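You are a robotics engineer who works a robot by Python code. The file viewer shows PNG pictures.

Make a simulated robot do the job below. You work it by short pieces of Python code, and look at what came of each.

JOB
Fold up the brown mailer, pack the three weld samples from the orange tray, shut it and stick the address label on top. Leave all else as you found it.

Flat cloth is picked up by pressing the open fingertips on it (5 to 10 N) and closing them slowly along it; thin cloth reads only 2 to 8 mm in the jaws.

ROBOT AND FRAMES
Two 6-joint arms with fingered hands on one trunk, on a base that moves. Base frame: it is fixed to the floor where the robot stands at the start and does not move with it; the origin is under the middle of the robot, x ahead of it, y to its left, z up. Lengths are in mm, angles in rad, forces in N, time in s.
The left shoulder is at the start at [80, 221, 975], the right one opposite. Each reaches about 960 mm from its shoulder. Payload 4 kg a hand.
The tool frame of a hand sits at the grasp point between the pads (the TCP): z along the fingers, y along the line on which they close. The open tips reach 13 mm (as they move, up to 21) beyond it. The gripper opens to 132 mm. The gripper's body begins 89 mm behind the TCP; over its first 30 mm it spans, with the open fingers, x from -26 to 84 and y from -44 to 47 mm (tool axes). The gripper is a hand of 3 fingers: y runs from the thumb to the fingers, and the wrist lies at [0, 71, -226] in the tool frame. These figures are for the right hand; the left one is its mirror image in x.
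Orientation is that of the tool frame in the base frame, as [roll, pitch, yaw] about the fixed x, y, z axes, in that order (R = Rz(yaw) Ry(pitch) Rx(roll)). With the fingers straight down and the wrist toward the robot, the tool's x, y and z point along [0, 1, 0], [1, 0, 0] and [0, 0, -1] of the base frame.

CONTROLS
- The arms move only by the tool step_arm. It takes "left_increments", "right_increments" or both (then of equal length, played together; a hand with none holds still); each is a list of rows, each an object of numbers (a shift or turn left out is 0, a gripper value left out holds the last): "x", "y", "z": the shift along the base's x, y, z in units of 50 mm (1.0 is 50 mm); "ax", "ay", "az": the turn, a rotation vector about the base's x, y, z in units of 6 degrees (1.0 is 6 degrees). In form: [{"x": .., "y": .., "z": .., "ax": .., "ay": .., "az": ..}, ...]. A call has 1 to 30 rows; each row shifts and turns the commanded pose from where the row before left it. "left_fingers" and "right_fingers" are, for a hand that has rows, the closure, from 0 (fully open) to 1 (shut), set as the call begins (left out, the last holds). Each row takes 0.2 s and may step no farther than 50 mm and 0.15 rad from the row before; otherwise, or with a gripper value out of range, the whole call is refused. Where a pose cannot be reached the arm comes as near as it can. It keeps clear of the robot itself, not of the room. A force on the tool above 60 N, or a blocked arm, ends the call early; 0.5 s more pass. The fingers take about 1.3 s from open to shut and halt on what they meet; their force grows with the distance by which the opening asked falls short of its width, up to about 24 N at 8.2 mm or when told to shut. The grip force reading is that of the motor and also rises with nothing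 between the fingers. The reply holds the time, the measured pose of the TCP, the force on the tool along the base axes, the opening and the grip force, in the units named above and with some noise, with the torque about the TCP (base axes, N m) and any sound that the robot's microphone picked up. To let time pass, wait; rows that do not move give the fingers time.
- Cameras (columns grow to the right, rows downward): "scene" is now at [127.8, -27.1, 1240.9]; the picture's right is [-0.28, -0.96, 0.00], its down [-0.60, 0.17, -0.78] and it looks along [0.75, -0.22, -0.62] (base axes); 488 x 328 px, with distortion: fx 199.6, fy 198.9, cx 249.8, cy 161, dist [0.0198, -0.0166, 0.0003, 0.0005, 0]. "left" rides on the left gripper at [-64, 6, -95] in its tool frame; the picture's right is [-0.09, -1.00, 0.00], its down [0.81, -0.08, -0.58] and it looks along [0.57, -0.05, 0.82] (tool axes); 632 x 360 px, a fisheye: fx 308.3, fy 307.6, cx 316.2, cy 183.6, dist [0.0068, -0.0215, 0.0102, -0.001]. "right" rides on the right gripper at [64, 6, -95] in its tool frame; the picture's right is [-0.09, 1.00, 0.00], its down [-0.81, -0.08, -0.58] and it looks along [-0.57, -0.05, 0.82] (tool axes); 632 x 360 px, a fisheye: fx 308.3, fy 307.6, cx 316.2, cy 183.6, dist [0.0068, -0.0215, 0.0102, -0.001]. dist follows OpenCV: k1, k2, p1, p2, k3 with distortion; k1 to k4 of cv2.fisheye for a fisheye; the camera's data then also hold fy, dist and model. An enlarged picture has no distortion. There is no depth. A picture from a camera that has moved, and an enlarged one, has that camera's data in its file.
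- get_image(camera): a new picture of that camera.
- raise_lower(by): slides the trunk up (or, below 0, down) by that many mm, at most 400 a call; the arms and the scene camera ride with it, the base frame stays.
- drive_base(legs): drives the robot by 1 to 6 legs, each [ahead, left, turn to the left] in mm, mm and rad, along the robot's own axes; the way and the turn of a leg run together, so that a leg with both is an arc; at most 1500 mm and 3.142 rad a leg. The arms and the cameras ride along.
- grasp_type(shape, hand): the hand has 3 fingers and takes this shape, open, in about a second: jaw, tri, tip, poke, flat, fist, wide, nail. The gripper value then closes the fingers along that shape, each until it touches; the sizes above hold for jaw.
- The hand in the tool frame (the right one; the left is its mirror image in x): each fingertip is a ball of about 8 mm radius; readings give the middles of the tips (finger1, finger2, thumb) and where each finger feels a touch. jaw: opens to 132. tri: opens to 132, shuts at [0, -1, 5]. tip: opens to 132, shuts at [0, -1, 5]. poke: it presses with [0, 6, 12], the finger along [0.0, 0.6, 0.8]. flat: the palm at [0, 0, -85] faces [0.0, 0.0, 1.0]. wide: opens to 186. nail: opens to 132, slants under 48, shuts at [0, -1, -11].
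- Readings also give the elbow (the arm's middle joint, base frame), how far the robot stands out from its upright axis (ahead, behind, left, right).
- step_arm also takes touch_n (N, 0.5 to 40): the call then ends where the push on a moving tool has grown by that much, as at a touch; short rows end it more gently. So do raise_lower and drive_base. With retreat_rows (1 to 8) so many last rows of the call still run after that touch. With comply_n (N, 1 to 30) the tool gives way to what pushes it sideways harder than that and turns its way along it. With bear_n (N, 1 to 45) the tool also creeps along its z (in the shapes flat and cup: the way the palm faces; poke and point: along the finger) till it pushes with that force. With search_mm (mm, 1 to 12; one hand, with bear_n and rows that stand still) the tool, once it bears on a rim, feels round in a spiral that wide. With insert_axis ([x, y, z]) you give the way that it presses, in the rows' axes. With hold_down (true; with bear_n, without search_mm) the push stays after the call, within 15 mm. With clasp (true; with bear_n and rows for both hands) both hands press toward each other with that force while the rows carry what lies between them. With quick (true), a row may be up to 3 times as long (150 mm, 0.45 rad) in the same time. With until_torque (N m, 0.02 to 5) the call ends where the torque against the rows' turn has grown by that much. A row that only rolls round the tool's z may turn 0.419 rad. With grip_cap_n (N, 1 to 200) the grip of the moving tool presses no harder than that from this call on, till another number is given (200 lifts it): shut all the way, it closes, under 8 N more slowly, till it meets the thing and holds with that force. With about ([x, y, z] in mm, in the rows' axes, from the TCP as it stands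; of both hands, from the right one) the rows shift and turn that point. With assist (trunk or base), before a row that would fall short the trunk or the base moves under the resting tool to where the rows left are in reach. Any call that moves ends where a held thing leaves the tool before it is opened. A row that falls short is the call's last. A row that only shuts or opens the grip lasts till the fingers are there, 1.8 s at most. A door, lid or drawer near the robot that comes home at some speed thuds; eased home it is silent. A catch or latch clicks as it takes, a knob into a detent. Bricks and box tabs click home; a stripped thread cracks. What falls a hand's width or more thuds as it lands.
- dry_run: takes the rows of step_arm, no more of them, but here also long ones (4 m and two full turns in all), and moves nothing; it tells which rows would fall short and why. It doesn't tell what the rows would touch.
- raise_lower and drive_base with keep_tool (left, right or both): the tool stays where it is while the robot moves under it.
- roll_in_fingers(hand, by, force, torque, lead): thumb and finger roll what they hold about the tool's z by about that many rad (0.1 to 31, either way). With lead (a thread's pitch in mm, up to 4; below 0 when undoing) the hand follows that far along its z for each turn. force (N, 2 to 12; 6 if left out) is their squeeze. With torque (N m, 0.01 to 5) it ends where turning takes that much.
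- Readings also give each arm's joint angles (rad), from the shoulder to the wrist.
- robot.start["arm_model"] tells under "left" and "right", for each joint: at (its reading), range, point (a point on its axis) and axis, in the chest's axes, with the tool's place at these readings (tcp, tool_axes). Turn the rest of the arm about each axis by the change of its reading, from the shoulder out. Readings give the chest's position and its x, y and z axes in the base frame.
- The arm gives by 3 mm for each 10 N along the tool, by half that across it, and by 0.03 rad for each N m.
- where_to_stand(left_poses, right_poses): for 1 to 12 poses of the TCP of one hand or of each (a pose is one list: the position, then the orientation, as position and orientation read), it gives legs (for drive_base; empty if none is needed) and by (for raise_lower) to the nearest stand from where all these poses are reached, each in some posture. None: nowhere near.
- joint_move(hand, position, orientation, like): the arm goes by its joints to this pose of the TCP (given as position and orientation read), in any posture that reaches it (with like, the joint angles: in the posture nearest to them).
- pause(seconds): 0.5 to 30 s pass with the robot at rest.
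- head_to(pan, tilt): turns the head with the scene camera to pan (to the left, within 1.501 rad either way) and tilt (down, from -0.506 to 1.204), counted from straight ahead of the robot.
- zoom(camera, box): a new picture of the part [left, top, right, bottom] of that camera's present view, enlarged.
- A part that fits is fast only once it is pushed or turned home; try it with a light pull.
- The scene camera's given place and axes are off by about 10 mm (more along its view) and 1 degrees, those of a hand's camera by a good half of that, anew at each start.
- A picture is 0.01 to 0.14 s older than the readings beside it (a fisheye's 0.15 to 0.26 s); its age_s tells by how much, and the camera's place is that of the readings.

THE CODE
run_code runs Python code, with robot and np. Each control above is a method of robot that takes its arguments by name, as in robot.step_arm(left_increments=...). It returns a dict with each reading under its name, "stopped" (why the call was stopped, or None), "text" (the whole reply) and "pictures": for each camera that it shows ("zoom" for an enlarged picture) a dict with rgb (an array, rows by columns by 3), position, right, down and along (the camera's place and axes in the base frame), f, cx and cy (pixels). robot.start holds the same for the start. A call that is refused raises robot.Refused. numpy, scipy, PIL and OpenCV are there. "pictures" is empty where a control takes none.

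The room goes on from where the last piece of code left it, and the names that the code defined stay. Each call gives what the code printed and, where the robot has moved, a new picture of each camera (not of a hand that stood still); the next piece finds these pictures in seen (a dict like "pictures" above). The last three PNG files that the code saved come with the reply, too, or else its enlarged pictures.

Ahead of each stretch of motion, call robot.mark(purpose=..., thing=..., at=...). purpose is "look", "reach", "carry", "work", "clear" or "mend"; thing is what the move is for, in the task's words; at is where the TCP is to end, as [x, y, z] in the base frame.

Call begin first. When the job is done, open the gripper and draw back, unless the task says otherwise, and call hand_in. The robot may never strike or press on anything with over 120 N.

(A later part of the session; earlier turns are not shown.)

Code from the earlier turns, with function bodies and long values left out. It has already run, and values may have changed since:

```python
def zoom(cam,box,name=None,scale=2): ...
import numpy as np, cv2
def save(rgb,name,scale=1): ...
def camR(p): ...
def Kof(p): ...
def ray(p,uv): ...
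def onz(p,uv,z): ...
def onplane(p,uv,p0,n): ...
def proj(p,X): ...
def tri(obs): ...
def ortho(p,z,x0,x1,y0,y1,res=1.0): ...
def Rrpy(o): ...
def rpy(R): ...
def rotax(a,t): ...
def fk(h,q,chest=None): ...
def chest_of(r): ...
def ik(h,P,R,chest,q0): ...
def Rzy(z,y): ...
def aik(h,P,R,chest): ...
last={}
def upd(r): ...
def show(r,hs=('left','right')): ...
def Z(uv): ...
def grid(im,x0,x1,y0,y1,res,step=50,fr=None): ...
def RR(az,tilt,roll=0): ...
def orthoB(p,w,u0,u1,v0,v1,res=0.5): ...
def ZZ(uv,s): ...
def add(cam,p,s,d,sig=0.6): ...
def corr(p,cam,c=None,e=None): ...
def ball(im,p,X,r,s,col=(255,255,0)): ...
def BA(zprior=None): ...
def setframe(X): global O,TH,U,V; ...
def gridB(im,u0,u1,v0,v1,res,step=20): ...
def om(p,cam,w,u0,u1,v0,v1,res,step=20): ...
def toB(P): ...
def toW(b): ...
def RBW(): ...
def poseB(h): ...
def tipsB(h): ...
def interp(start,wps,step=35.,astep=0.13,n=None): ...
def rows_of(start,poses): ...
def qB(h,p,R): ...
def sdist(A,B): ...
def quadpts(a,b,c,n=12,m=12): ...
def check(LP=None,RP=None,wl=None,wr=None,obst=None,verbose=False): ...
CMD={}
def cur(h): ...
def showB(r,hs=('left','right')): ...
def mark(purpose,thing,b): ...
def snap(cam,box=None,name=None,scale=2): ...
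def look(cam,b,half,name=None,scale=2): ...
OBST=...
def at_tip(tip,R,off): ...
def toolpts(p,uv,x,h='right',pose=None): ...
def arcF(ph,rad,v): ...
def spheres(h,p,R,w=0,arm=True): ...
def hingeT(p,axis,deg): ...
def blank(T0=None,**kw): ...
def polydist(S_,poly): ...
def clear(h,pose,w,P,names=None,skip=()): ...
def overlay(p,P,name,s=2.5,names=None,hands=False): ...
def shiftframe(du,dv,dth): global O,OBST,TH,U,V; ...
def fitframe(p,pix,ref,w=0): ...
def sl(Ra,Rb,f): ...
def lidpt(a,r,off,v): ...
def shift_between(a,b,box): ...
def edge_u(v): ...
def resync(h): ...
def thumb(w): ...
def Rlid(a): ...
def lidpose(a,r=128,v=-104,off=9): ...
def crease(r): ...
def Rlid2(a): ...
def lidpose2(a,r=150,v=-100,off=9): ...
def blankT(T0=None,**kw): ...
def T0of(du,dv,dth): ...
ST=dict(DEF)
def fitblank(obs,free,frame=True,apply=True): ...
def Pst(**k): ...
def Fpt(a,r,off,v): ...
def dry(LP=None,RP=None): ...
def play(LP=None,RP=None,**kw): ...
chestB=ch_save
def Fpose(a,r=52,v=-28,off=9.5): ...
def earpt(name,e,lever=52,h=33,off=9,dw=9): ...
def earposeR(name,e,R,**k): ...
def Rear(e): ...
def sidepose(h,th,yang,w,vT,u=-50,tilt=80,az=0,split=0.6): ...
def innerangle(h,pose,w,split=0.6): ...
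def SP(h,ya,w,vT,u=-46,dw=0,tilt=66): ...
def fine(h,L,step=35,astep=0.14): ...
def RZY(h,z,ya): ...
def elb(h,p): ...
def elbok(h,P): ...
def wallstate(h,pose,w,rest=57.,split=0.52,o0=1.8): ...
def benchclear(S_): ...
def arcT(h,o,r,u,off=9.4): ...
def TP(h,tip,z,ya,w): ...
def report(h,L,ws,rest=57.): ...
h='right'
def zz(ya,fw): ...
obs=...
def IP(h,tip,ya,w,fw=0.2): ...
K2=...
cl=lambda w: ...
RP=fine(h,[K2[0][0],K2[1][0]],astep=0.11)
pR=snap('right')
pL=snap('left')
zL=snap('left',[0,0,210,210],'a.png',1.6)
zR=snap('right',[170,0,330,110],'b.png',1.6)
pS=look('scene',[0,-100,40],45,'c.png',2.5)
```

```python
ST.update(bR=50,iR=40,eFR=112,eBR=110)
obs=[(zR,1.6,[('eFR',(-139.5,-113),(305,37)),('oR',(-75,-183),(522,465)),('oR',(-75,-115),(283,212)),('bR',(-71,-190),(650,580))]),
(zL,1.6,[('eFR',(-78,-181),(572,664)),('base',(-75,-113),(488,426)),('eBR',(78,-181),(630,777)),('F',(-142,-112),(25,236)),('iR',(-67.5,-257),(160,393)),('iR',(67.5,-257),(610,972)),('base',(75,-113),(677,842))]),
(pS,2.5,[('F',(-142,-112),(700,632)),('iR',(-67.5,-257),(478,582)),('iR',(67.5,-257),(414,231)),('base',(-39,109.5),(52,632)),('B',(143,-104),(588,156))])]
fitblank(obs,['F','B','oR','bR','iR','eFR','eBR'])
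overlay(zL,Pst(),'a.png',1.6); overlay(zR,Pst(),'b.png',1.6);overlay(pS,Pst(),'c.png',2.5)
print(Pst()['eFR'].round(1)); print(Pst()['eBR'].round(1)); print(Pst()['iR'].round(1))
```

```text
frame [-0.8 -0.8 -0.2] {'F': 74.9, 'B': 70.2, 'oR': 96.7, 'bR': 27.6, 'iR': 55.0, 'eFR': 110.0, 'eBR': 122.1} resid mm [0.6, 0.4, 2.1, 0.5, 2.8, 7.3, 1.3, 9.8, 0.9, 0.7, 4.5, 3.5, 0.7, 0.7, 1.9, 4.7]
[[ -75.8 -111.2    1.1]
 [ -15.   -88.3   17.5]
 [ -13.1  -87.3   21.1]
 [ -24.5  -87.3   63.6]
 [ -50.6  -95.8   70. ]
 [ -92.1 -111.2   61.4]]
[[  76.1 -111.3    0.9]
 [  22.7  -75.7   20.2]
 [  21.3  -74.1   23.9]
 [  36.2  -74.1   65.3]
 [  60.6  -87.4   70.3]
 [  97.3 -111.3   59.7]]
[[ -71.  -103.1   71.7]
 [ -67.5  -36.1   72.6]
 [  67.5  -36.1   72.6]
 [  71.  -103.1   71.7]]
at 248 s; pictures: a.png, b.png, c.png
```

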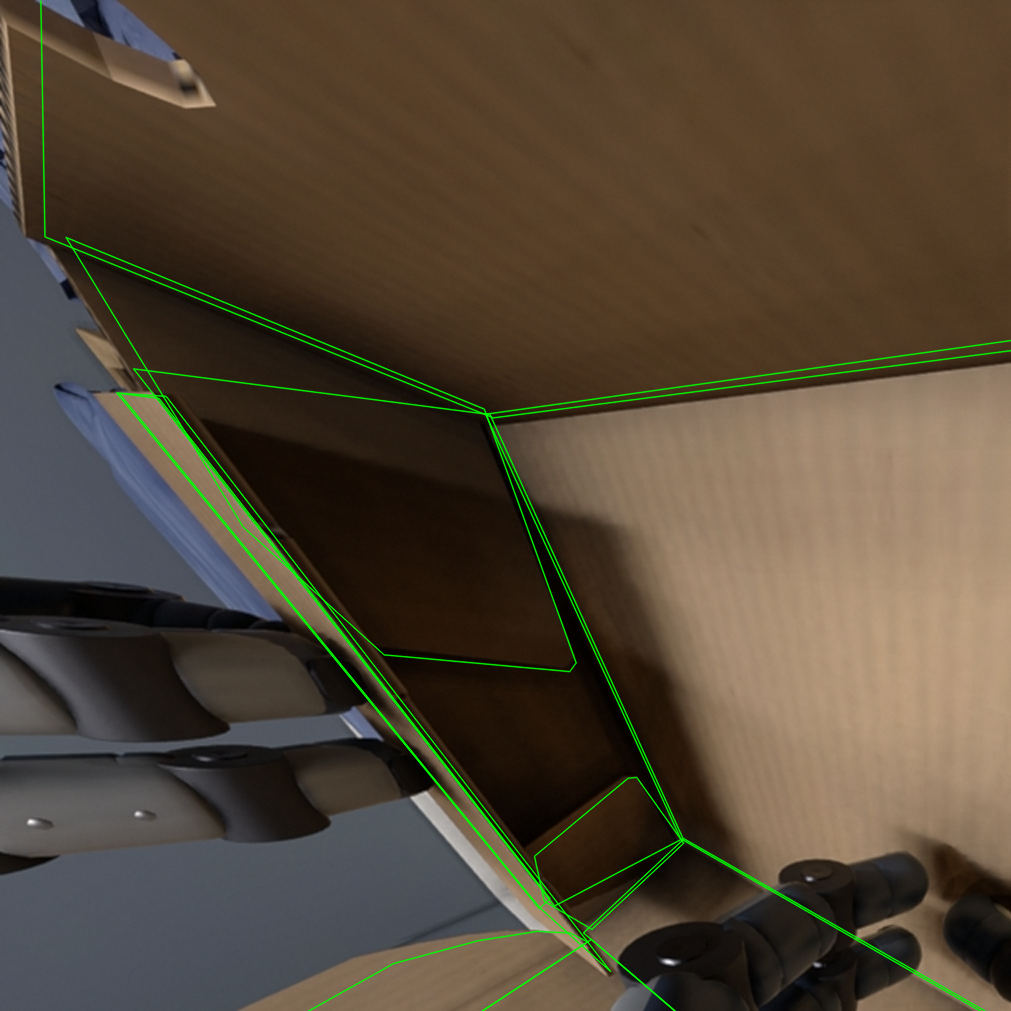

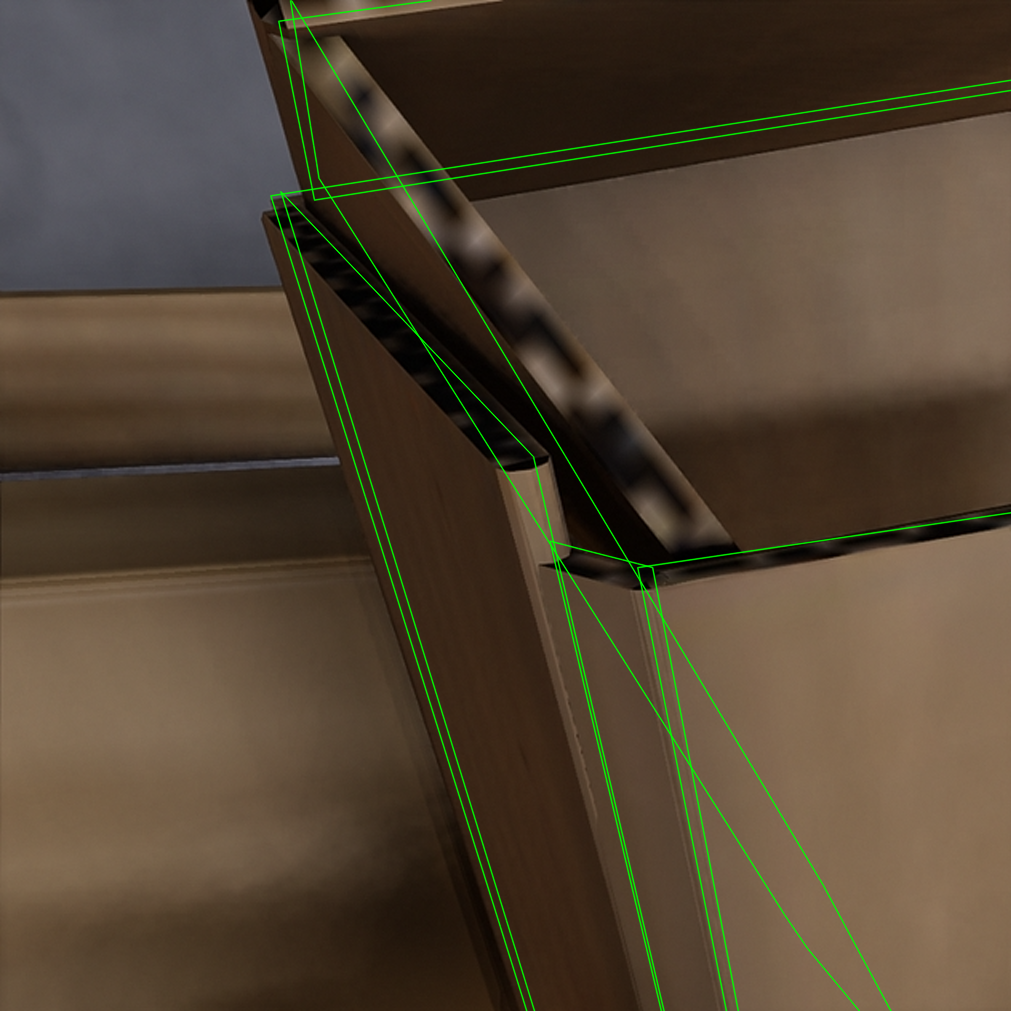

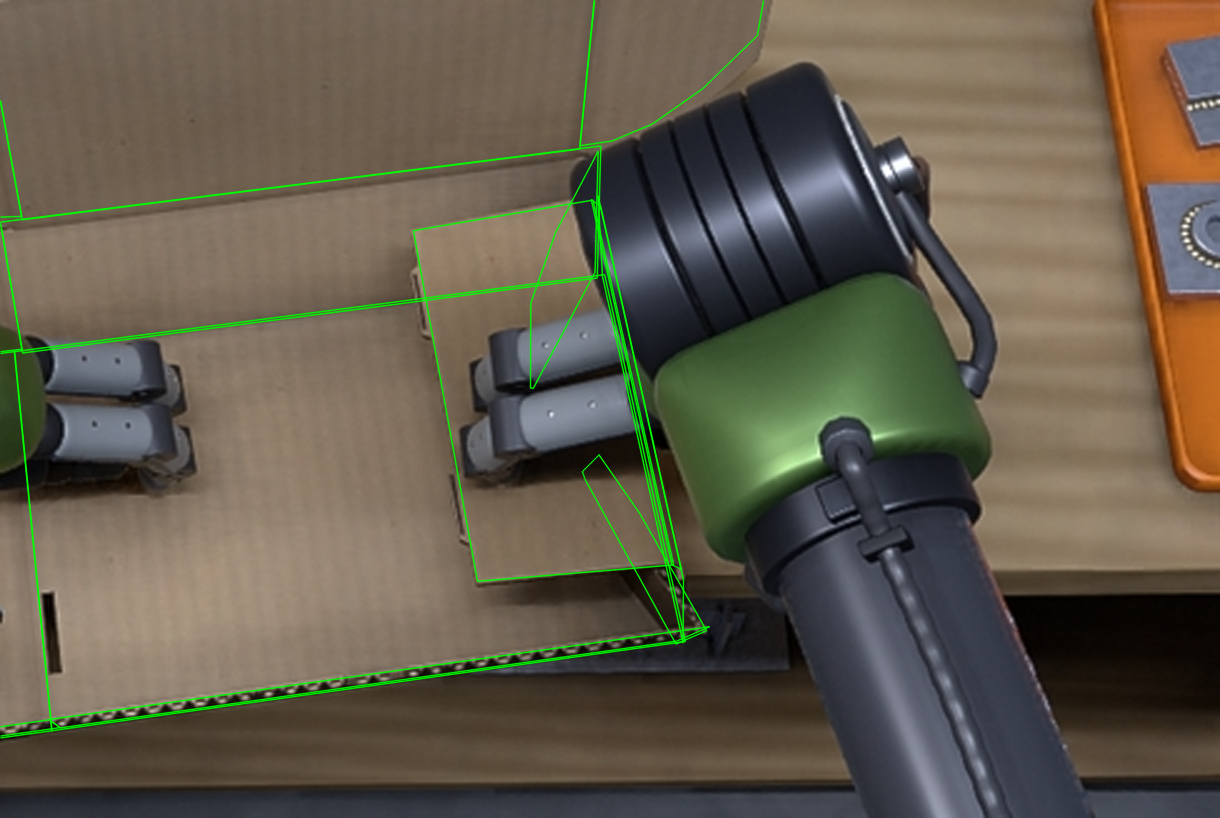

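```python
mark('mend','ease off the right inner wall and hold the mailer by it',K2[1][0][0])
pc,Rc=K2[2][0]
print(poseB('right')[0],pc, 'right' in CMD)
p,R=poseB('right')
# commanded pose is still the last aim: go up by the part of it that only loads the arm
rows=rows_of((pc,Rc),interp((pc,Rc),[(pc+np.array([-1,-2.5,13]),sl(Rc,K2[1][0][1],0.35),3)]))
r=robot.step_arm(right_increments=rows+[{}],right_fingers=cl(56)); showB(r,('right',))
r=robot.step_arm(right_increments=[{}]*4,bear_n=16,hold_down=True,insert_axis=[0,0,-1]); showB(r)
CMD.pop('right',None)
print(OBST[:,0].min(),OBST[OBST[:,1]>200].min(0),OBST[OBST[:,1]>200].max(0))
print(r['text'])
```

```text
[-14.65515316 -92.83513977  70.52305551] [-17.54606123 -92.92918935  54.10943756] False
R [-17.9, -94.3, 73.4] z [0.22, 0.35, -0.91] y [-0.01, 0.93, 0.36] F [-2.0, 2.1, 14.7] w 59.5 g 0.0 tips [[-27.5, -52.1, 80.9], [-4.8, -60.1, 84.4], [-17.6, -126.7, 56.5]]
  | left_still pressing with: 24
  | left_touch: [-, -, [-5.7, -10.9, 15.4]]
  | right_touch: [[15.4, 43.1, 15.0], -, -]
L [23.6, 78.0, 18.1] z [0.16, -0.58, -0.8] y [-0.06, -0.81, 0.58] F [0.0, -4.4, 22.8] w 4.4 g 0.1 tips [[12.3, 66.8, 17.9], [35.9, 66.9, 22.4], [24.5, 83.4, 9.6]]
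R [-17.8, -91.3, 73.7] z [0.22, 0.35, -0.91] y [-0.01, 0.93, 0.36] F [-1.9, 7.3, 16.1] w 57.5 g 0.1 tips [[-28.6, -51.4, 81.5], [-4.7, -57.1, 84.8], [-17.5, -123.6, 56.7]]
  | left_mean force: [1.73, -4.28, 22.87]
  | left_still pressing with: 24
  | left_touch: [-, -, [-4.7, -10.1, 14.0]]
  | right_mean force: [-3.36, 4.62, 15.57]
  | right_still pressing with: 16
  | right_touch: [[15.3, 41.3, 14.8], -, -]
-66.21017169900948 [159.25886462 256.42200486   0.           0.        ] [382.17970468 523.02476246 262.           0.        ]
clock: 251.4
left_position: [371.8, -43.9, 871.3]
left_orientation: [2.514, -0.167, 0.385]
left_contact_force: [1.5, -4.1, 22.8]
left_mean force: [1.73, -4.28, 22.87]
left_still pressing with: 24
left_ft_torque: [-0.1, 0.0, 0.02]
left_gripper_width: 4.4
left_grasp_force: 0.1
left_shape: jaw
left_fingertips: [[-11.6, 9.7, 4.9], [12.4, 10.7, 5.0], [-0.3, -9.4, 3.8]]
left_touch: [-, -, [-4.7, -10.1, 14.0]]
left_joint angles: [-0.23, 0.019, 0.0, 1.37, -0.138, -1.269, -1.11]
left_elbow: [-16.7, 24.8, 1191.3]
right_position: [389.9, -217.2, 926.9]
right_orientation: [2.764, 0.206, -2.871]
right_contact_force: [-4.2, 6.2, 16.1]
right_mean force: [-3.36, 4.62, 15.57]
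right_still pressing with: 16
right_ft_torque: [0.6, 0.47, -0.04]
right_gripper_width: 57.5
right_grasp_force: 0.1
right_shape: jaw
right_fingertips: [[11.8, 40.1, 4.7], [-12.6, 35.8, 4.9], [0.8, -36.3, 4.1]]
right_touch: [[15.3, 41.3, 14.8], -, -]
right_joint angles: [-0.262, -0.037, 0.0, 1.623, -0.356, -1.454, -1.335]
right_elbow: [44.4, -397.0, 1190.1]
right joints allow a turn about the tool's z of: [4.712, -1.396]
trunk travel left (down, up): [-818.0, 22.0]
robot x, y, heading: [-98.4, -204.4, 0.19]
stands out: [518.0, 290.0, 307.0, 308.0]
chest position: [-102.5, -206.9, 1564.6]
chest axes: [[0.9816, 0.1909, 0.0015], [-0.1909, 0.9816, -0.0003], [-0.0015, 0.0, 1.0]]
head pan, tilt: [-0.002, 1.049]
stops so far: 1
at 251 s; pictures: scene, right
```

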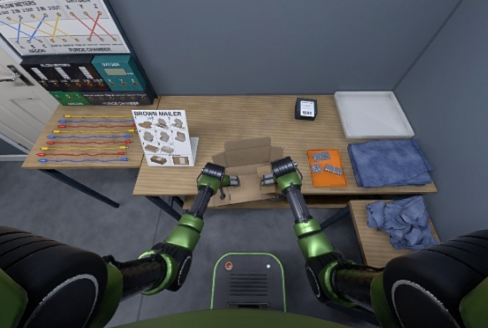

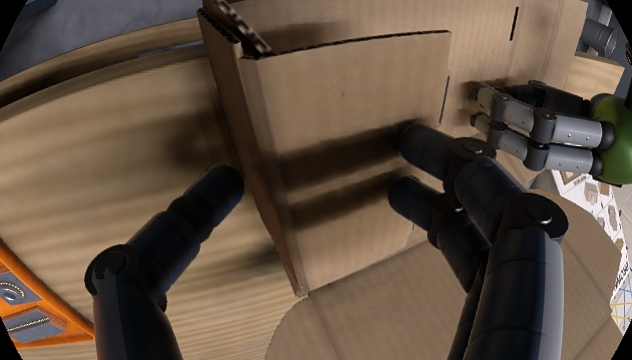

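```python
_sph0=spheres
def spheres(h,p,R,w=0,arm=True):
    if w<=132: return _sph0(h,p,R,w,arm)
    S_=_sph0(h,p,R,132,arm); f=(w-132)/54.; L=[]
    Fs=np.array([[74,5],[68,-22],[57,-53],[28,-100]])*(1-f)+np.array([[102,-13],[87,-36],[66,-60],[28,-100]])*f
    Ts=np.array([[-75,4],[-68,-15],[-56,-50],[-26,-100]])*(1-f)+np.array([[-104,-13],[-91,-28],[-66,-58],[-26,-100]])*f
    for x,C in ((12,Fs),(-12,Fs),(0,Ts)):
        for (a,b),(r0,r1) in zip(zip(C[:-1],C[1:]),((8,9.5),(9.5,11),(11,12))):
            for t in (0,.33,.67): L.append([x,*(a+(b-a)*t),r0+(r1-r0)*t])
    L=np.array(L,float); S_[:27]=np.c_[p+L[:,:3]@R.T,L[:,3]]; return S_
ST.update(oR=92,bR=35,iR=52)
def RW(t,az=0):
    t,a=np.radians([t,az]); return Rzy([np.sin(a)*np.cos(t),-np.cos(a)*np.cos(t),-np.sin(t)],[np.cos(a),np.sin(a),0])
def earangles(pose,w,e0=(0,0)):
    S_=spheres('left',*pose,w,False); out=[]
    for n,idx,em in (('eFL',slice(18,27),e0[0]),('eBL',slice(0,18),e0[1])):
        e=em
        for a in np.arange(175,em,-1.):
            if polydist(S_[idx],Pst(**{n:a})[n]).min()<0.8: e=a; break
        out.append(e)
    return out
def repL(pose,w,e=None):
    e=earangles(pose,w) if e is None else e; P=Pst(eFL=e[0],eBL=e[1]); S_=spheres('left',*pose,w)
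    c=clear('left',pose,w,P,['F','B','lid','dL','oL','iL','base','eFL','eBL']); q,mg=qB('left',*pose)
    print(pose[0].round(0).tolist(),w,'e',[int(x) for x in e],c,'obst %d'%sdist(S_,OBST),'hand %d'%sdist(S_,spheres('right',*poseB('right'),58)),'mg %.2f'%mg,elb('left',pose).round(0).tolist())
R=RW(20)
for v,w_,op in [(190,30,186),(160,30,186),(155,34,150),(150,38,110),(135,40,86),(110,42,86),(85,40,86),(72,38,86),(64,36,86),(64,36,94)]:
    repL((np.array([3,v,w_]),R),op)
print(qB('left',np.array([3,110,40]),R)[0].round(2))
for v,op in [(90,186),(95,165),(98,153)]: repL((np.array([3,v,32]),R),op,(82,82))
```

```text
Traceback (most recent call last):
  File "code109", line 28, in <module>
    repL((np.array([3,v,w_]),R),op)
    ~~~~^^^^^^^^^^^^^^^^^^^^^^^^^^^
  File "code109", line 25, in repL
    print(pose[0].round(0).tolist(),w,'e',[int(x) for x in e],c,'obst %d'%sdist(S_,OBST),'hand %d'%sdist(S_,spheres('right',*poseB('right'),58)),'mg %.2f'%mg,elb('left',pose).round(0).tolist())
                                                                                                                                                              ^^^^^^^^^^^^^^^^^^^^^^
AttributeError: 'NoneType' object has no attribute 'round'
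at 251 s; pictures: none, as the robot has not moved
```

```python
print(chestB()[0], chestB()[1].round(2))
for t in (15,20,30,40,50):
  for az in (0,15,30):
    o=[]
    for v in (190,150,100,64):
        p=np.array([3,v,38.]); q,mg=qB('left',p,RW(t,az))
        o.append('none' if q is None else '%.2f q%s'%(mg,q[[1,3,4,5,6]].round(1).tolist()))
    print(t,az,o)
```

```text
[-477.9009168    84.46309051  711.42305551] [[ 0.99  0.15 -0.  ]
 [-0.15  0.99  0.  ]
 [ 0.   -0.    1.  ]]
15 0 ['none', 'none', 'none', 'none']
15 15 ['none', 'none', 'none', 'none']
15 30 ['0.18 q[0.2, 0.6, 1.0, -1.8, -0.7]', '0.25 q[0.2, 0.7, 1.1, -1.8, -0.6]', '0.35 q[0.1, 0.7, 1.2, -1.7, -0.6]', '0.43 q[0.1, 0.7, 1.3, -1.6, -0.5]']
20 0 ['none', 'none', 'none', 'none']
20 15 ['0.17 q[0.5, 0.3, 0.8, -1.8, -0.8]', '0.16 q[0.4, 0.5, 0.9, -1.8, -0.7]', '0.22 q[0.3, 0.5, 1.0, -1.8, -0.6]', '0.28 q[0.3, 0.6, 1.1, -1.7, -0.6]']
20 30 ['0.18 q[0.1, 0.8, 1.0, -1.8, -0.5]', '0.25 q[0.1, 0.8, 1.1, -1.8, -0.5]', '0.36 q[0.1, 0.9, 1.2, -1.6, -0.4]', '0.44 q[0.1, 0.9, 1.3, -1.6, -0.4]']
30 0 ['0.13 q[0.5, 0.3, 0.6, -1.9, -0.8]', '0.11 q[0.5, 0.4, 0.7, -1.9, -0.7]', '0.15 q[0.4, 0.5, 0.8, -1.9, -0.6]', '0.20 q[0.4, 0.5, 0.8, -1.8, -0.5]']
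30 15 ['0.07 q[0.2, 0.8, 0.8, -1.9, -0.5]', '0.12 q[0.2, 0.8, 0.9, -1.9, -0.4]', '0.20 q[0.2, 0.9, 0.9, -1.8, -0.3]', '0.27 q[0.2, 0.9, 1.0, -1.7, -0.3]']
30 30 ['0.18 q[0.1, 1.0, 1.0, -1.8, -0.3]', '0.26 q[0.0, 1.1, 1.0, -1.7, -0.2]', '0.37 q[0.0, 1.1, 1.1, -1.6, -0.2]', '0.46 q[0.0, 1.1, 1.1, -1.5, -0.1]']
40 0 ['-0.01 q[0.3, 0.8, 0.6, -2.0, -0.5]', '0.03 q[0.3, 0.8, 0.6, -2.0, -0.4]', '0.09 q[0.3, 0.8, 0.7, -1.9, -0.3]', '0.14 q[0.3, 0.8, 0.8, -1.9, -0.3]']
40 15 ['0.05 q[0.2, 1.0, 0.7, -2.0, -0.3]', '0.11 q[0.1, 1.0, 0.8, -1.9, -0.2]', '0.19 q[0.1, 1.0, 0.9, -1.8, -0.1]', '0.26 q[0.1, 1.0, 0.9, -1.7, -0.1]']
40 30 ['0.18 q[0.0, 1.2, 0.9, -1.8, -0.1]', '0.26 q[0.0, 1.2, 0.9, -1.7, -0.0]', '0.37 q[-0.0, 1.2, 1.0, -1.6, 0.0]', '0.46 q[0.0, 1.2, 1.0, -1.6, 0.1]']
50 0 ['-0.04 q[0.3, 1.0, 0.5, -2.0, -0.3]', '0.00 q[0.3, 1.0, 0.6, -2.0, -0.2]', '0.07 q[0.3, 1.0, 0.6, -1.9, -0.1]', '0.12 q[0.3, 0.9, 0.7, -1.9, -0.1]']
50 15 ['0.04 q[0.1, 1.1, 0.7, -2.0, -0.1]', '0.10 q[0.1, 1.2, 0.7, -1.9, -0.0]', '0.18 q[0.1, 1.1, 0.8, -1.8, 0.1]', '0.24 q[0.1, 1.1, 0.8, -1.8, 0.1]']
50 30 ['0.17 q[0.0, 1.3, 0.8, -1.8, 0.1]', '0.25 q[0.0, 1.3, 0.8, -1.8, 0.2]', '0.35 q[0.0, 1.3, 0.9, -1.7, 0.3]', '0.43 q[0.0, 1.3, 0.9, -1.6, 0.3]']
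at 251 s; pictures: none, as the robot has not moved
```

```python
R=RW(29,6)
for u,v,w_,op in [(2,185,24,186),(2,160,22,186),(2,155,30,150),(2,150,36,110),(3,135,39,86),(3,110,41,86),(3,85,38,86),(4,72,35,86),(4,64,33,86),(4,62,33,94)]:
    repL((np.array([u,v,w_]),R),op)
print('clamp')
for v,op in [(110,186),(84,186),(88,165),(90,153)]: repL((np.array([3,v,20]),R),op,(82,82))
ST0=dict(ST); ST.update(F=90,B=90)
for v,op in [(90,153),(90,160),(95,153)]: repL((np.array([0,v,26]),R),op,(82,82))
ST.update(ST0)
print(spheres('left',np.array([0,90,26]),R,153,False)[:27].round(0))
```

```text
Traceback (most recent call last):
  File "code111", line 3, in <module>
    repL((np.array([u,v,w_]),R),op)
    ~~~~^^^^^^^^^^^^^^^^^^^^^^^^^^^
  File "code109", line 25, in repL
    print(pose[0].round(0).tolist(),w,'e',[int(x) for x in e],c,'obst %d'%sdist(S_,OBST),'hand %d'%sdist(S_,spheres('right',*poseB('right'),58)),'mg %.2f'%mg,elb('left',pose).round(0).tolist())
                                                                                                                                                              ^^^^^^^^^^^^^^^^^^^^^^
AttributeError: 'NoneType' object has no attribute 'round'
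at 251 s; pictures: none, as the robot has not moved
```

```python
def repL(pose,w,e=None):
    e=earangles(pose,w) if e is None else e; P=Pst(eFL=e[0],eBL=e[1]); S_=spheres('left',*pose,w)
    c=clear('left',pose,w,P,['F','B','lid','dL','oL','base','eFL','eBL']); q,mg=qB('left',*pose)
    print(pose[0].round(0).tolist(),w,'e',[int(x) for x in e],c,'obst %d'%sdist(S_,OBST),'mg %.2f'%mg,None if q is None else q[[3,5]].round(2).tolist(),'T',S_[18,:3].round(0).tolist(),'f',S_[0,:3].round(0).tolist())
for t,az in ((33,10),):
  R=RW(t,az); print(t,az)
  for u,v,w_,op in [(4,195,26,186),(4,150,24,186),(4,145,30,150),(4,143,36,110),(4,135,39,86),(4,110,41,86),(5,85,38,86),(7,72,35,86),(7,62,33,86),(7,60,33,94)]:
    repL((np.array([u,v,w_]),R),op)
  print('clamp')
  for v,op in [(110,186),(74,186),(80,165)]: repL((np.array([5,v,20]),R),op,(82,82))
  ST0=dict(ST); ST.update(F=90,B=90)
  for v,op in [(84,153),(84,160),(90,160)]: repL((np.array([4,v,24]),R),op,(82,82))
  ST.update(ST0)
```

```text
33 10
[4, 195, 26] 186 e [0, 0] {'F': 69.4, 'B': 97.8, 'lid': 107.0, 'dL': 79.7, 'oL': 33.9, 'base': 75.8, 'eFL': 7.7, 'eBL': 29.4} obst 73 mg 0.09 [0.65, -1.92] T [-100.0, 188.0, 33.0] f [101.0, 230.0, 23.0]
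[4, 150, 24] 186 e [21, 9] {'F': 27.0, 'B': 53.5, 'lid': 63.8, 'dL': 46.9, 'oL': 24.7, 'base': 40.7, 'eFL': 0.7, 'eBL': 0.4} obst 105 mg 0.14 [0.7, -1.87] T [-100.0, 143.0, 31.0] f [101.0, 185.0, 21.0]
[4, 145, 30] 150 e [34, 27] {'F': 11.9, 'B': 33.9, 'lid': 47.7, 'dL': 36.5, 'oL': 14.7, 'base': 27.4, 'eFL': 0.7, 'eBL': 0.4} obst 121 mg 0.12 [0.75, -1.89] T [-80.0, 132.0, 31.0] f [85.0, 167.0, 20.0]
[4, 143, 36] 110 e [71, 46] {'F': 21.7, 'B': 29.9, 'lid': 45.2, 'dL': 38.5, 'oL': 15.3, 'base': 28.6, 'eFL': 0.4, 'eBL': 0.3} obst 123 mg 0.10 [0.8, -1.9] T [-58.0, 129.0, 34.0] f [65.0, 156.0, 23.0]
[4, 135, 39] 86 e [85, 69] {'F': 30.7, 'B': 31.7, 'lid': 45.7, 'dL': 42.1, 'oL': 18.4, 'base': 29.9, 'eFL': 0.5, 'eBL': 0.6} obst 124 mg 0.10 [0.83, -1.9] T [-46.0, 123.0, 37.0] f [53.0, 146.0, 26.0]
[4, 110, 41] 86 e [121, 108] {'F': 29.2, 'B': 22.9, 'lid': 36.3, 'dL': 35.8, 'oL': 20.4, 'base': 21.1, 'eFL': 0.6, 'eBL': 0.3} obst 122 mg 0.14 [0.85, -1.87] T [-46.0, 98.0, 39.0] f [53.0, 121.0, 28.0]
[5, 85, 38] 86 e [143, 141] {'F': 28.5, 'B': 19.4, 'lid': 33.0, 'dL': 33.5, 'oL': 23.5, 'base': 17.4, 'eFL': 0.2, 'eBL': 0.5} obst 117 mg 0.19 [0.83, -1.82] T [-45.0, 73.0, 36.0] f [54.0, 96.0, 25.0]
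[7, 72, 35] 86 e [149, 153] {'F': 29.5, 'B': 16.5, 'lid': 31.4, 'dL': 33.3, 'oL': 27.1, 'base': 14.4, 'eFL': 0.1, 'eBL': 0.7} obst 114 mg 0.22 [0.79, -1.79] T [-43.0, 60.0, 33.0] f [56.0, 83.0, 22.0]
[7, 62, 33] 86 e [153, 158] {'F': 28.9, 'B': 15.9, 'lid': 31.8, 'dL': 35.3, 'oL': 30.3, 'base': 12.4, 'eFL': 0.2, 'eBL': 0.7} obst 113 mg 0.24 [0.77, -1.76] T [-43.0, 50.0, 31.0] f [56.0, 73.0, 20.0]
[7, 60, 33] 94 e [157, 162] {'F': 26.5, 'B': 12.1, 'lid': 29.2, 'dL': 33.9, 'oL': 31.1, 'base': 12.4, 'eFL': 0.7, 'eBL': 0.3} obst 113 mg 0.25 [0.77, -1.76] T [-47.0, 47.0, 31.0] f [60.0, 72.0, 20.0]
clamp
[5, 110, 20] 186 e [82, 82] {'F': -2.4, 'B': 17.5, 'lid': 31.0, 'dL': 24.4, 'oL': 20.6, 'base': 27.8, 'eFL': -2.2, 'eBL': 17.7} obst 111 mg 0.21 [0.68, -1.8] T [-99.0, 103.0, 27.0] f [102.0, 145.0, 17.0]
[5, 74, 20] 186 e [82, 82] {'F': -6.8, 'B': -7.4, 'lid': 9.6, 'dL': 10.6, 'oL': 20.6, 'base': 21.0, 'eFL': -7.5, 'eBL': -9.2} obst 108 mg 0.26 [0.68, -1.74] T [-99.0, 67.0, 27.0] f [102.0, 109.0, 17.0]
[5, 80, 20] 165 e [82, 82] {'F': -8.5, 'B': -6.6, 'lid': 15.4, 'dL': 16.9, 'oL': 13.4, 'base': 13.3, 'eFL': -11.0, 'eBL': -9.3} obst 108 mg 0.25 [0.68, -1.75] T [-87.0, 69.0, 23.0] f [93.0, 107.0, 13.0]
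[4, 84, 24] 153 e [82, 82] {'F': -9.0, 'B': -7.7, 'lid': 10.8, 'dL': 7.9, 'oL': 12.3, 'base': 10.7, 'eFL': -6.5, 'eBL': -7.3} obst 111 mg 0.23 [0.72, -1.78] T [-81.0, 71.0, 25.0] f [86.0, 107.0, 15.0]
[4, 84, 24] 160 e [82, 82] {'F': -9.1, 'B': -4.8, 'lid': 11.2, 'dL': 7.2, 'oL': 14.5, 'base': 13.8, 'eFL': -6.7, 'eBL': -4.7} obst 111 mg 0.23 [0.72, -1.78] T [-85.0, 72.0, 27.0] f [89.0, 109.0, 16.0]
[4, 90, 24] 160 e [82, 82] {'F': -9.1, 'B': -0.4, 'lid': 15.0, 'dL': 10.0, 'oL': 13.8, 'base': 13.8, 'eFL': -8.4, 'eBL': -0.7} obst 111 mg 0.22 [0.72, -1.79] T [-85.0, 78.0, 27.0] f [89.0, 115.0, 16.0]
at 251 s; pictures: none, as the robot has not moved
```

```python
R=RW(31,2)
for v,op in [(140,100),(135,186),(92,186),(92,172)]: repL((np.array([4,v,25]),R),op,(82,82))
ST0=dict(ST); ST.update(F=90,B=90)
for v,op in [(92,153),(92,160)]: repL((np.array([1,v,27]),R),op,(82,82))
ST.update(ST0)
p0,R0=poseB('left'); start=(p0+[0,0,-7],R0)
W0=[(p0+[0,6,14],R0,2),(np.array([8,140,52]),sl(R0,RW(33,11),0.55)),(np.array([4,200,38]),RW(33,11))]
LP=interp(start,W0,step=30,astep=0.13); print(len(LP))
for p in LP: repL(p,4,(0,0))
repL(LP[-1],186,(0,0))
CMD['left']=start; print(dry(LP))
```

```text
[4, 140, 25] 100 e [82, 82] {'F': 26.0, 'B': 22.1, 'lid': 46.2, 'dL': 43.9, 'oL': 4.3, 'base': 22.4, 'eFL': 11.7, 'eBL': 9.1} obst 90 mg 0.20 [0.33, -1.81] T [-54.0, 135.0, 23.0] f [62.0, 144.0, 12.0]
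[4, 135, 25] 186 e [82, 82] {'F': 26.8, 'B': 27.0, 'lid': 37.7, 'dL': 27.7, 'oL': 26.4, 'base': 41.0, 'eFL': 27.2, 'eBL': 27.4} obst 90 mg 0.20 [0.34, -1.81] T [-100.0, 143.0, 32.0] f [105.0, 156.0, 21.0]
[4, 92, 25] 186 e [82, 82] {'F': -6.7, 'B': -6.0, 'lid': 7.4, 'dL': 6.4, 'oL': 26.4, 'base': 27.4, 'eFL': -7.0, 'eBL': -6.1} obst 85 mg 0.23 [0.38, -1.77] T [-100.0, 100.0, 32.0] f [105.0, 113.0, 21.0]
[4, 92, 25] 172 e [82, 82] {'F': -7.5, 'B': -7.1, 'lid': 9.1, 'dL': 10.1, 'oL': 21.3, 'base': 21.3, 'eFL': -8.0, 'eBL': -7.2} obst 85 mg 0.23 [0.38, -1.77] T [-93.0, 96.0, 29.0] f [98.0, 109.0, 19.0]
[1, 92, 27] 153 e [82, 82] {'F': -7.2, 'B': -8.0, 'lid': 8.1, 'dL': 5.5, 'oL': 15.3, 'base': 12.6, 'eFL': -5.7, 'eBL': -8.4} obst 88 mg 0.20 [0.47, -1.81] T [-85.0, 91.0, 28.0] f [86.0, 103.0, 18.0]
[1, 92, 27] 160 e [82, 82] {'F': -4.8, 'B': -5.2, 'lid': 8.5, 'dL': 4.9, 'oL': 17.1, 'base': 15.6, 'eFL': -4.2, 'eBL': -5.5} obst 88 mg 0.20 [0.47, -1.81] T [-89.0, 93.0, 29.0] f [89.0, 105.0, 19.0]
17
[24.0, 81.0, 22.0] 4 e [0, 0] {'F': 28.5, 'B': 37.4, 'lid': 57.7, 'dL': 64.8, 'oL': 16.5, 'base': 6.0, 'eFL': 25.8, 'eBL': 47.9} obst 189 mg 0.73 [1.38, -1.28] T [25.0, 87.0, 14.0] f [35.0, 72.0, 26.0]
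[24.0, 84.0, 32.0] 4 e [0, 0] {'F': 37.1, 'B': 40.9, 'lid': 56.5, 'dL': 63.3, 'oL': 24.8, 'base': 16.5, 'eFL': 34.3, 'eBL': 50.8} obst 191 mg 0.70 [1.42, -1.31] T [25.0, 90.0, 24.0] f [35.0, 75.0, 36.0]
[22.0, 91.0, 35.0] 4 e [0, 0] {'F': 44.5, 'B': 42.4, 'lid': 55.5, 'dL': 58.9, 'oL': 23.9, 'base': 18.7, 'eFL': 41.5, 'eBL': 50.2} obst 189 mg 0.62 [1.41, -1.39] T [22.0, 96.0, 27.0] f [35.0, 83.0, 38.0]
[20.0, 98.0, 37.0] 4 e [0, 0] {'F': 52.7, 'B': 43.9, 'lid': 54.3, 'dL': 55.5, 'oL': 23.4, 'base': 21.0, 'eFL': 49.2, 'eBL': 48.0} obst 187 mg 0.54 [1.4, -1.46] T [19.0, 103.0, 29.0] f [33.0, 91.0, 39.0]
[18.0, 105.0, 40.0] 4 e [0, 0] {'F': 61.2, 'B': 45.6, 'lid': 53.5, 'dL': 53.6, 'oL': 24.0, 'base': 23.5, 'eFL': 57.1, 'eBL': 47.1} obst 185 mg 0.47 [1.38, -1.53] T [15.0, 110.0, 31.0] f [32.0, 99.0, 41.0]
[16.0, 112.0, 42.0] 4 e [0, 0] {'F': 70.2, 'B': 47.5, 'lid': 53.4, 'dL': 53.0, 'oL': 26.1, 'base': 26.1, 'eFL': 65.2, 'eBL': 47.7} obst 184 mg 0.41 [1.36, -1.6] T [12.0, 116.0, 34.0] f [31.0, 108.0, 42.0]
[14.0, 119.0, 45.0] 4 e [0, 0] {'F': 79.3, 'B': 49.6, 'lid': 55.0, 'dL': 51.6, 'oL': 28.7, 'base': 29.5, 'eFL': 65.4, 'eBL': 49.5} obst 176 mg 0.34 [1.33, -1.66] T [10.0, 122.0, 37.0] f [29.0, 116.0, 44.0]
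[12.0, 126.0, 47.0] 4 e [0, 0] {'F': 81.2, 'B': 52.9, 'lid': 58.4, 'dL': 50.5, 'oL': 31.5, 'base': 33.8, 'eFL': 60.8, 'eBL': 51.2} obst 166 mg 0.29 [1.3, -1.72] T [7.0, 129.0, 40.0] f [27.0, 124.0, 45.0]
[10.0, 133.0, 50.0] 4 e [0, 0] {'F': 81.1, 'B': 57.3, 'lid': 63.3, 'dL': 50.9, 'oL': 34.4, 'base': 38.9, 'eFL': 56.5, 'eBL': 51.8} obst 159 mg 0.23 [1.27, -1.78] T [4.0, 135.0, 42.0] f [25.0, 132.0, 46.0]
[8.0, 140.0, 52.0] 4 e [0, 0] {'F': 81.4, 'B': 62.6, 'lid': 69.5, 'dL': 53.5, 'oL': 37.4, 'base': 44.4, 'eFL': 52.6, 'eBL': 52.7} obst 153 mg 0.18 [1.24, -1.83] T [1.0, 141.0, 45.0] f [23.0, 140.0, 47.0]
[7.0, 149.0, 50.0] 4 e [0, 0] {'F': 83.2, 'B': 66.8, 'lid': 76.4, 'dL': 58.2, 'oL': 35.9, 'base': 47.6, 'eFL': 50.1, 'eBL': 51.1} obst 146 mg 0.15 [1.18, -1.86] T [0.0, 149.0, 44.0] f [22.0, 150.0, 44.0]
[7.0, 157.0, 48.0] 4 e [0, 0] {'F': 85.4, 'B': 72.1, 'lid': 83.7, 'dL': 65.6, 'oL': 32.9, 'base': 51.6, 'eFL': 48.6, 'eBL': 49.8} obst 142 mg 0.12 [1.12, -1.89] T [-1.0, 157.0, 43.0] f [21.0, 159.0, 41.0]
[6.0, 166.0, 46.0] 4 e [0, 0] {'F': 88.3, 'B': 78.1, 'lid': 88.9, 'dL': 69.8, 'oL': 29.8, 'base': 56.5, 'eFL': 48.1, 'eBL': 49.4} obst 138 mg 0.10 [1.06, -1.91] T [-2.0, 165.0, 41.0] f [19.0, 169.0, 38.0]
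[6.0, 174.0, 44.0] 4 e [0, 0] {'F': 91.9, 'B': 84.2, 'lid': 94.9, 'dL': 75.8, 'oL': 26.7, 'base': 61.9, 'eFL': 48.7, 'eBL': 50.4} obst 135 mg 0.07 [1.0, -1.93] T [-3.0, 172.0, 40.0] f [18.0, 178.0, 35.0]
[5.0, 183.0, 42.0] 4 e [0, 0] {'F': 96.0, 'B': 88.5, 'lid': 101.1, 'dL': 82.4, 'oL': 23.9, 'base': 67.8, 'eFL': 50.3, 'eBL': 53.5} obst 134 mg 0.06 [0.93, -1.95] T [-3.0, 180.0, 39.0] f [16.0, 187.0, 32.0]
[5.0, 191.0, 40.0] 4 e [0, 0] {'F': 100.7, 'B': 93.6, 'lid': 107.3, 'dL': 89.4, 'oL': 23.4, 'base': 74.0, 'eFL': 52.8, 'eBL': 58.2} obst 133 mg 0.04 [0.85, -1.96] T [-4.0, 188.0, 38.0] f [14.0, 196.0, 29.0]
[4.0, 200.0, 38.0] 4 e [0, 0] {'F': 105.8, 'B': 99.4, 'lid': 113.9, 'dL': 97.3, 'oL': 25.7, 'base': 80.6, 'eFL': 56.0, 'eBL': 61.8} obst 130 mg 0.03 [0.77, -1.97] T [-4.0, 196.0, 36.0] f [12.0, 205.0, 26.0]
[4.0, 200.0, 38.0] 186 e [0, 0] {'F': 71.9, 'B': 104.1, 'lid': 112.2, 'dL': 78.9, 'oL': 44.2, 'base': 83.8, 'eFL': 8.0, 'eBL': 36.6} obst 74 mg 0.03 [0.77, -1.97] T [-100.0, 191.0, 45.0] f [101.0, 237.0, 35.0]
True
at 251 s; pictures: scene
```

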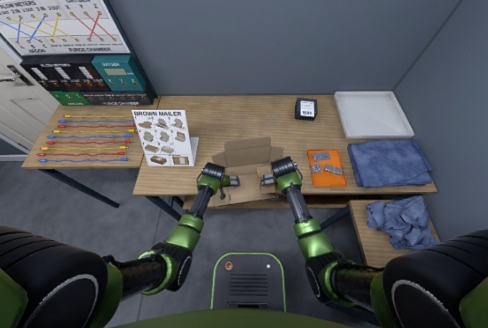

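```python
RA=RW(31,6)
W0=[(p0+[0,6,12],R0,2),(np.array([8,140,52]),sl(R0,RA,0.55)),(np.array([4,198,39]),RA)]
LP=interp(start,W0,step=30,astep=0.145); print(len(LP),[round(qB('left',*p)[1],2) for p in LP])
assert dry(LP)
mark('reach','left ears of the mailer',LP[-1][0])
r=play(LP,None)
r=robot.grasp_type(shape='wide',hand='left'); showB(r); print(r['left_fingertips'])
resync('left')
pS=look('scene',[0,30,20],90); overlay(pS,Pst(),'a.png',2.5)
pL=snap('left'); overlay(pL,Pst(),'c.png',2)
```

```text
15 [np.float64(0.73), np.float64(0.7), np.float64(0.61), np.float64(0.52), np.float64(0.44), np.float64(0.36), np.float64(0.29), np.float64(0.23), np.float64(0.16), np.float64(0.13), np.float64(0.1), np.float64(0.07), np.float64(0.05), np.float64(0.04), np.float64(0.04)]
L [1.4, 199.9, 33.2] z [0.08, -0.86, -0.5] y [0.99, 0.1, -0.01] F [-0.8, -1.2, -0.4] w 4.2 g 0.1 tips [[12.1, 190.9, 40.7], [11.7, 202.9, 19.9], [-10.5, 195.0, 31.9]]
  | right_still pressing with: 16
  | right_touch: [[16.5, 31.9, 14.7], -, -]
L [2.0, 201.6, 33.9] z [0.08, -0.86, -0.5] y [1.0, 0.1, -0.01] F [-0.4, -0.7, 0.2] w 184.1 g 0.2 tips [[101.1, 215.3, 48.7], [97.1, 223.7, 26.3], [-98.5, 201.7, 40.8]]
R [-14.7, -97.3, 74.1] z [0.21, 0.34, -0.91] y [-0.01, 0.94, 0.35] F [0.1, -3.9, 11.8] w 56.8 g 0.0 tips [[-25.7, -60.0, 79.8], [-1.5, -62.9, 84.7], [-14.3, -129.9, 57.5]]
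  | right_still pressing with: 16
  | right_touch: [[16.4, 38.3, 13.4], -, -]
[[-11.3, 99.9, -11.2], [12.5, 96.8, -7.5], [-0.5, -100.1, -11.7]]
at 256 s; pictures: scene, right, left, a.png, c.png
```

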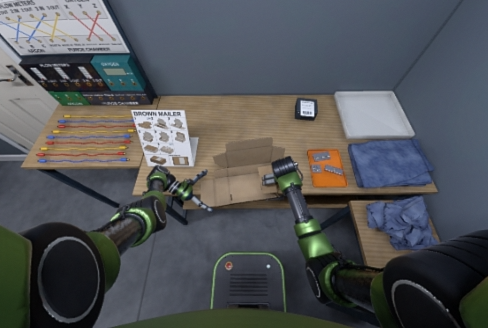

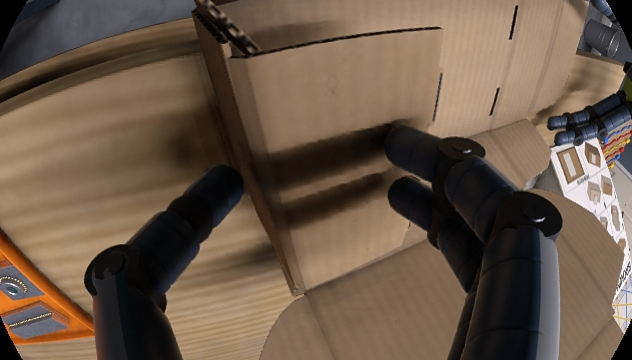

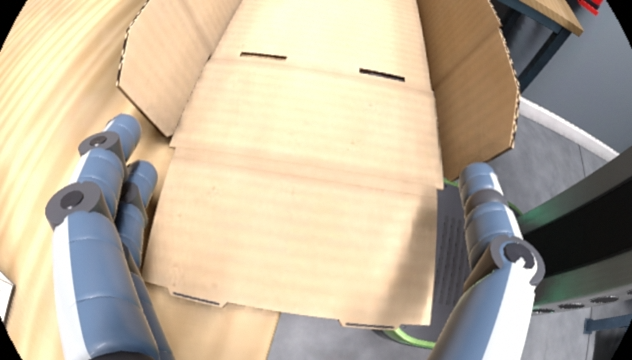

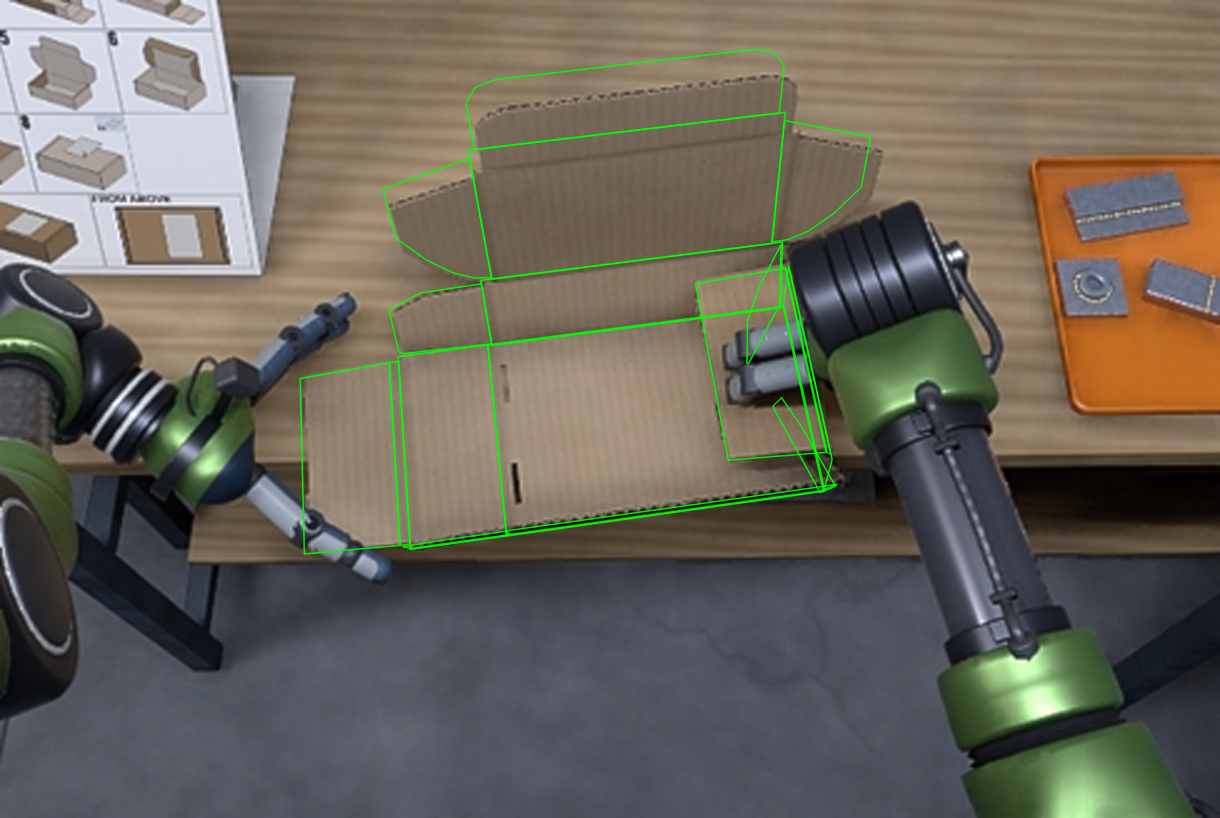

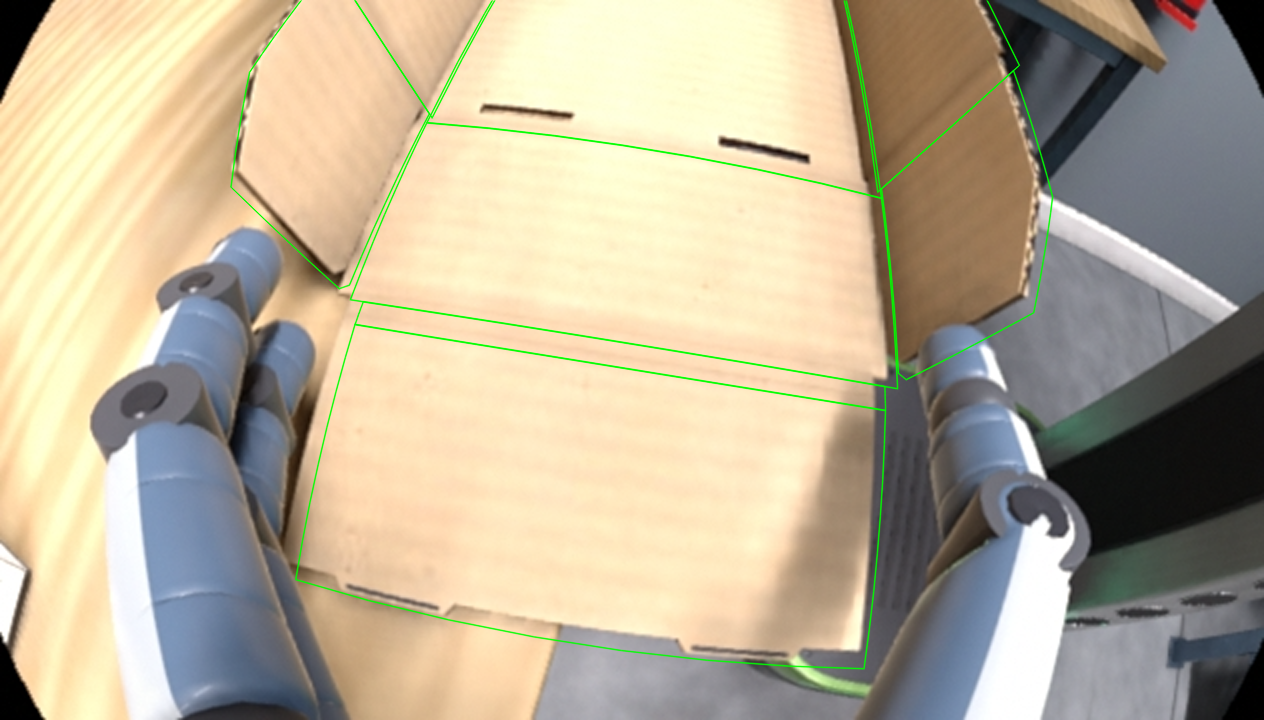

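```python
obs=[(pL,2,[('base',(39,109.5),(527,112)),('base',(-39,109.5),(765,150)),('eBL',(124,182),(236,172)),('eBL',(78,181),(342,280)),('eFL',(-124,182),(1027,293)),('oL',(75,183),(338,293)),('oL',(-75,183),(890,379)),('iL',(67.5,257),(297,567)),('iL',(-67.5,257),(862,650))]),
(pS,2.5,[('base',(-39,109.5),(516,482)),('base',(39,109.5),(505,383)),('lid',(288,104),(480,178)),('lid',(288,-104),(795,134)),('F',(-142,-112),(835,480)),('eBL',(124,182),(392,310))])]
fitblank(obs,['F','B','lid'])
showB(last); print(CMD.keys())
R=RW(31,6)
for u,v,w_,op in [(4,178,28,186),(4,160,26,186),(4,150,30,150),(4,145,36,110),(4,135,39,86),(4,110,41,86),(4,85,38,86),(4,72,35,86),(5,62,33,86),(5,60,33,94)]:
    repL((np.array([u,v,w_]),R),op)
```

```text
frame [ 4.4 -3.8  0.7] {'F': 72.7, 'B': 75.0, 'lid': 15.9} resid mm [1.3, 0.9, 0.7, 0.6, 0.5, 2.7, 2.0, 0.8, 0.6, 1.2, 1.5, 3.7, 0.7, 5.3, 0.4]
L [0.1, 205.4, 33.9] z [0.07, -0.86, -0.5] y [1.0, 0.08, -0.01] F [-0.4, -0.7, 0.2] w 184.1 g 0.2 tips [[99.4, 217.8, 48.7], [95.4, 226.3, 26.3], [-100.5, 206.7, 40.8]]
R [-20.2, -93.3, 74.1] z [0.22, 0.34, -0.91] y [0.0, 0.94, 0.35] F [0.1, -3.9, 11.8] w 56.8 g 0.0 tips [[-30.8, -55.8, 79.8], [-6.7, -59.1, 84.7], [-20.3, -125.8, 57.5]]
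  | right_still pressing with: 16
  | right_touch: [[16.4, 38.3, 13.4], -, -]
dict_keys([])
[4, 178, 28] 186 e [1, 0] {'F': 59.8, 'B': 75.5, 'lid': 84.7, 'dL': 63.0, 'oL': 34.6, 'base': 68.5, 'eFL': 0.0, 'eBL': 13.1} obst 89 mg 0.10 [0.56, -1.9] T [-101.0, 178.0, 35.0] f [104.0, 206.0, 24.0]
[4, 160, 26] 186 e [13, 0] {'F': 42.6, 'B': 58.2, 'lid': 68.0, 'dL': 50.9, 'oL': 28.1, 'base': 53.4, 'eFL': -0.1, 'eBL': 0.7} obst 101 mg 0.13 [0.56, -1.88] T [-101.0, 160.0, 33.0] f [104.0, 188.0, 22.0]
[4, 150, 30] 150 e [29, 20] {'F': 22.8, 'B': 33.5, 'lid': 47.1, 'dL': 36.1, 'oL': 15.1, 'base': 33.7, 'eFL': 0.0, 'eBL': 0.0} obst 106 mg 0.12 [0.62, -1.89] T [-80.0, 143.0, 31.0] f [86.0, 166.0, 20.0]
[4, 145, 36] 110 e [61, 45] {'F': 25.9, 'B': 26.3, 'lid': 41.2, 'dL': 34.3, 'oL': 15.2, 'base': 31.5, 'eFL': 0.6, 'eBL': 0.3} obst 108 mg 0.10 [0.69, -1.91] T [-59.0, 135.0, 34.0] f [66.0, 154.0, 23.0]
[4, 135, 39] 86 e [80, 72] {'F': 32.2, 'B': 27.4, 'lid': 40.2, 'dL': 36.2, 'oL': 18.3, 'base': 30.0, 'eFL': 0.5, 'eBL': 0.4} obst 108 mg 0.10 [0.72, -1.91] T [-47.0, 127.0, 37.0] f [54.0, 142.0, 26.0]
[4, 110, 41] 86 e [116, 116] {'F': 30.1, 'B': 19.4, 'lid': 30.6, 'dL': 28.9, 'oL': 20.3, 'base': 20.4, 'eFL': 0.4, 'eBL': 0.6} obst 106 mg 0.12 [0.75, -1.88] T [-47.0, 102.0, 39.0] f [54.0, 117.0, 28.0]
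[4, 85, 38] 86 e [141, 146] {'F': 29.2, 'B': 18.1, 'lid': 27.6, 'dL': 28.0, 'oL': 24.9, 'base': 17.3, 'eFL': -0.0, 'eBL': 0.7} obst 102 mg 0.17 [0.72, -1.83] T [-47.0, 77.0, 36.0] f [54.0, 92.0, 25.0]
[4, 72, 35] 86 e [150, 154] {'F': 28.3, 'B': 17.3, 'lid': 28.2, 'dL': 29.4, 'oL': 28.4, 'base': 14.3, 'eFL': 0.7, 'eBL': 0.3} obst 100 mg 0.21 [0.69, -1.8] T [-47.0, 64.0, 33.0] f [54.0, 79.0, 22.0]
[5, 62, 33] 86 e [153, 159] {'F': 28.7, 'B': 15.8, 'lid': 27.7, 'dL': 29.7, 'oL': 31.4, 'base': 12.3, 'eFL': -0.4, 'eBL': -0.1} obst 99 mg 0.23 [0.66, -1.78] T [-46.0, 54.0, 31.0] f [55.0, 69.0, 20.0]
[5, 60, 33] 94 e [157, 164] {'F': 24.7, 'B': 11.9, 'lid': 25.2, 'dL': 28.4, 'oL': 32.1, 'base': 12.3, 'eFL': -0.1, 'eBL': 0.5} obst 99 mg 0.23 [0.66, -1.77] T [-50.0, 51.0, 31.0] f [59.0, 68.0, 20.0]
at 256 s; pictures: none, as the robot has not moved
```

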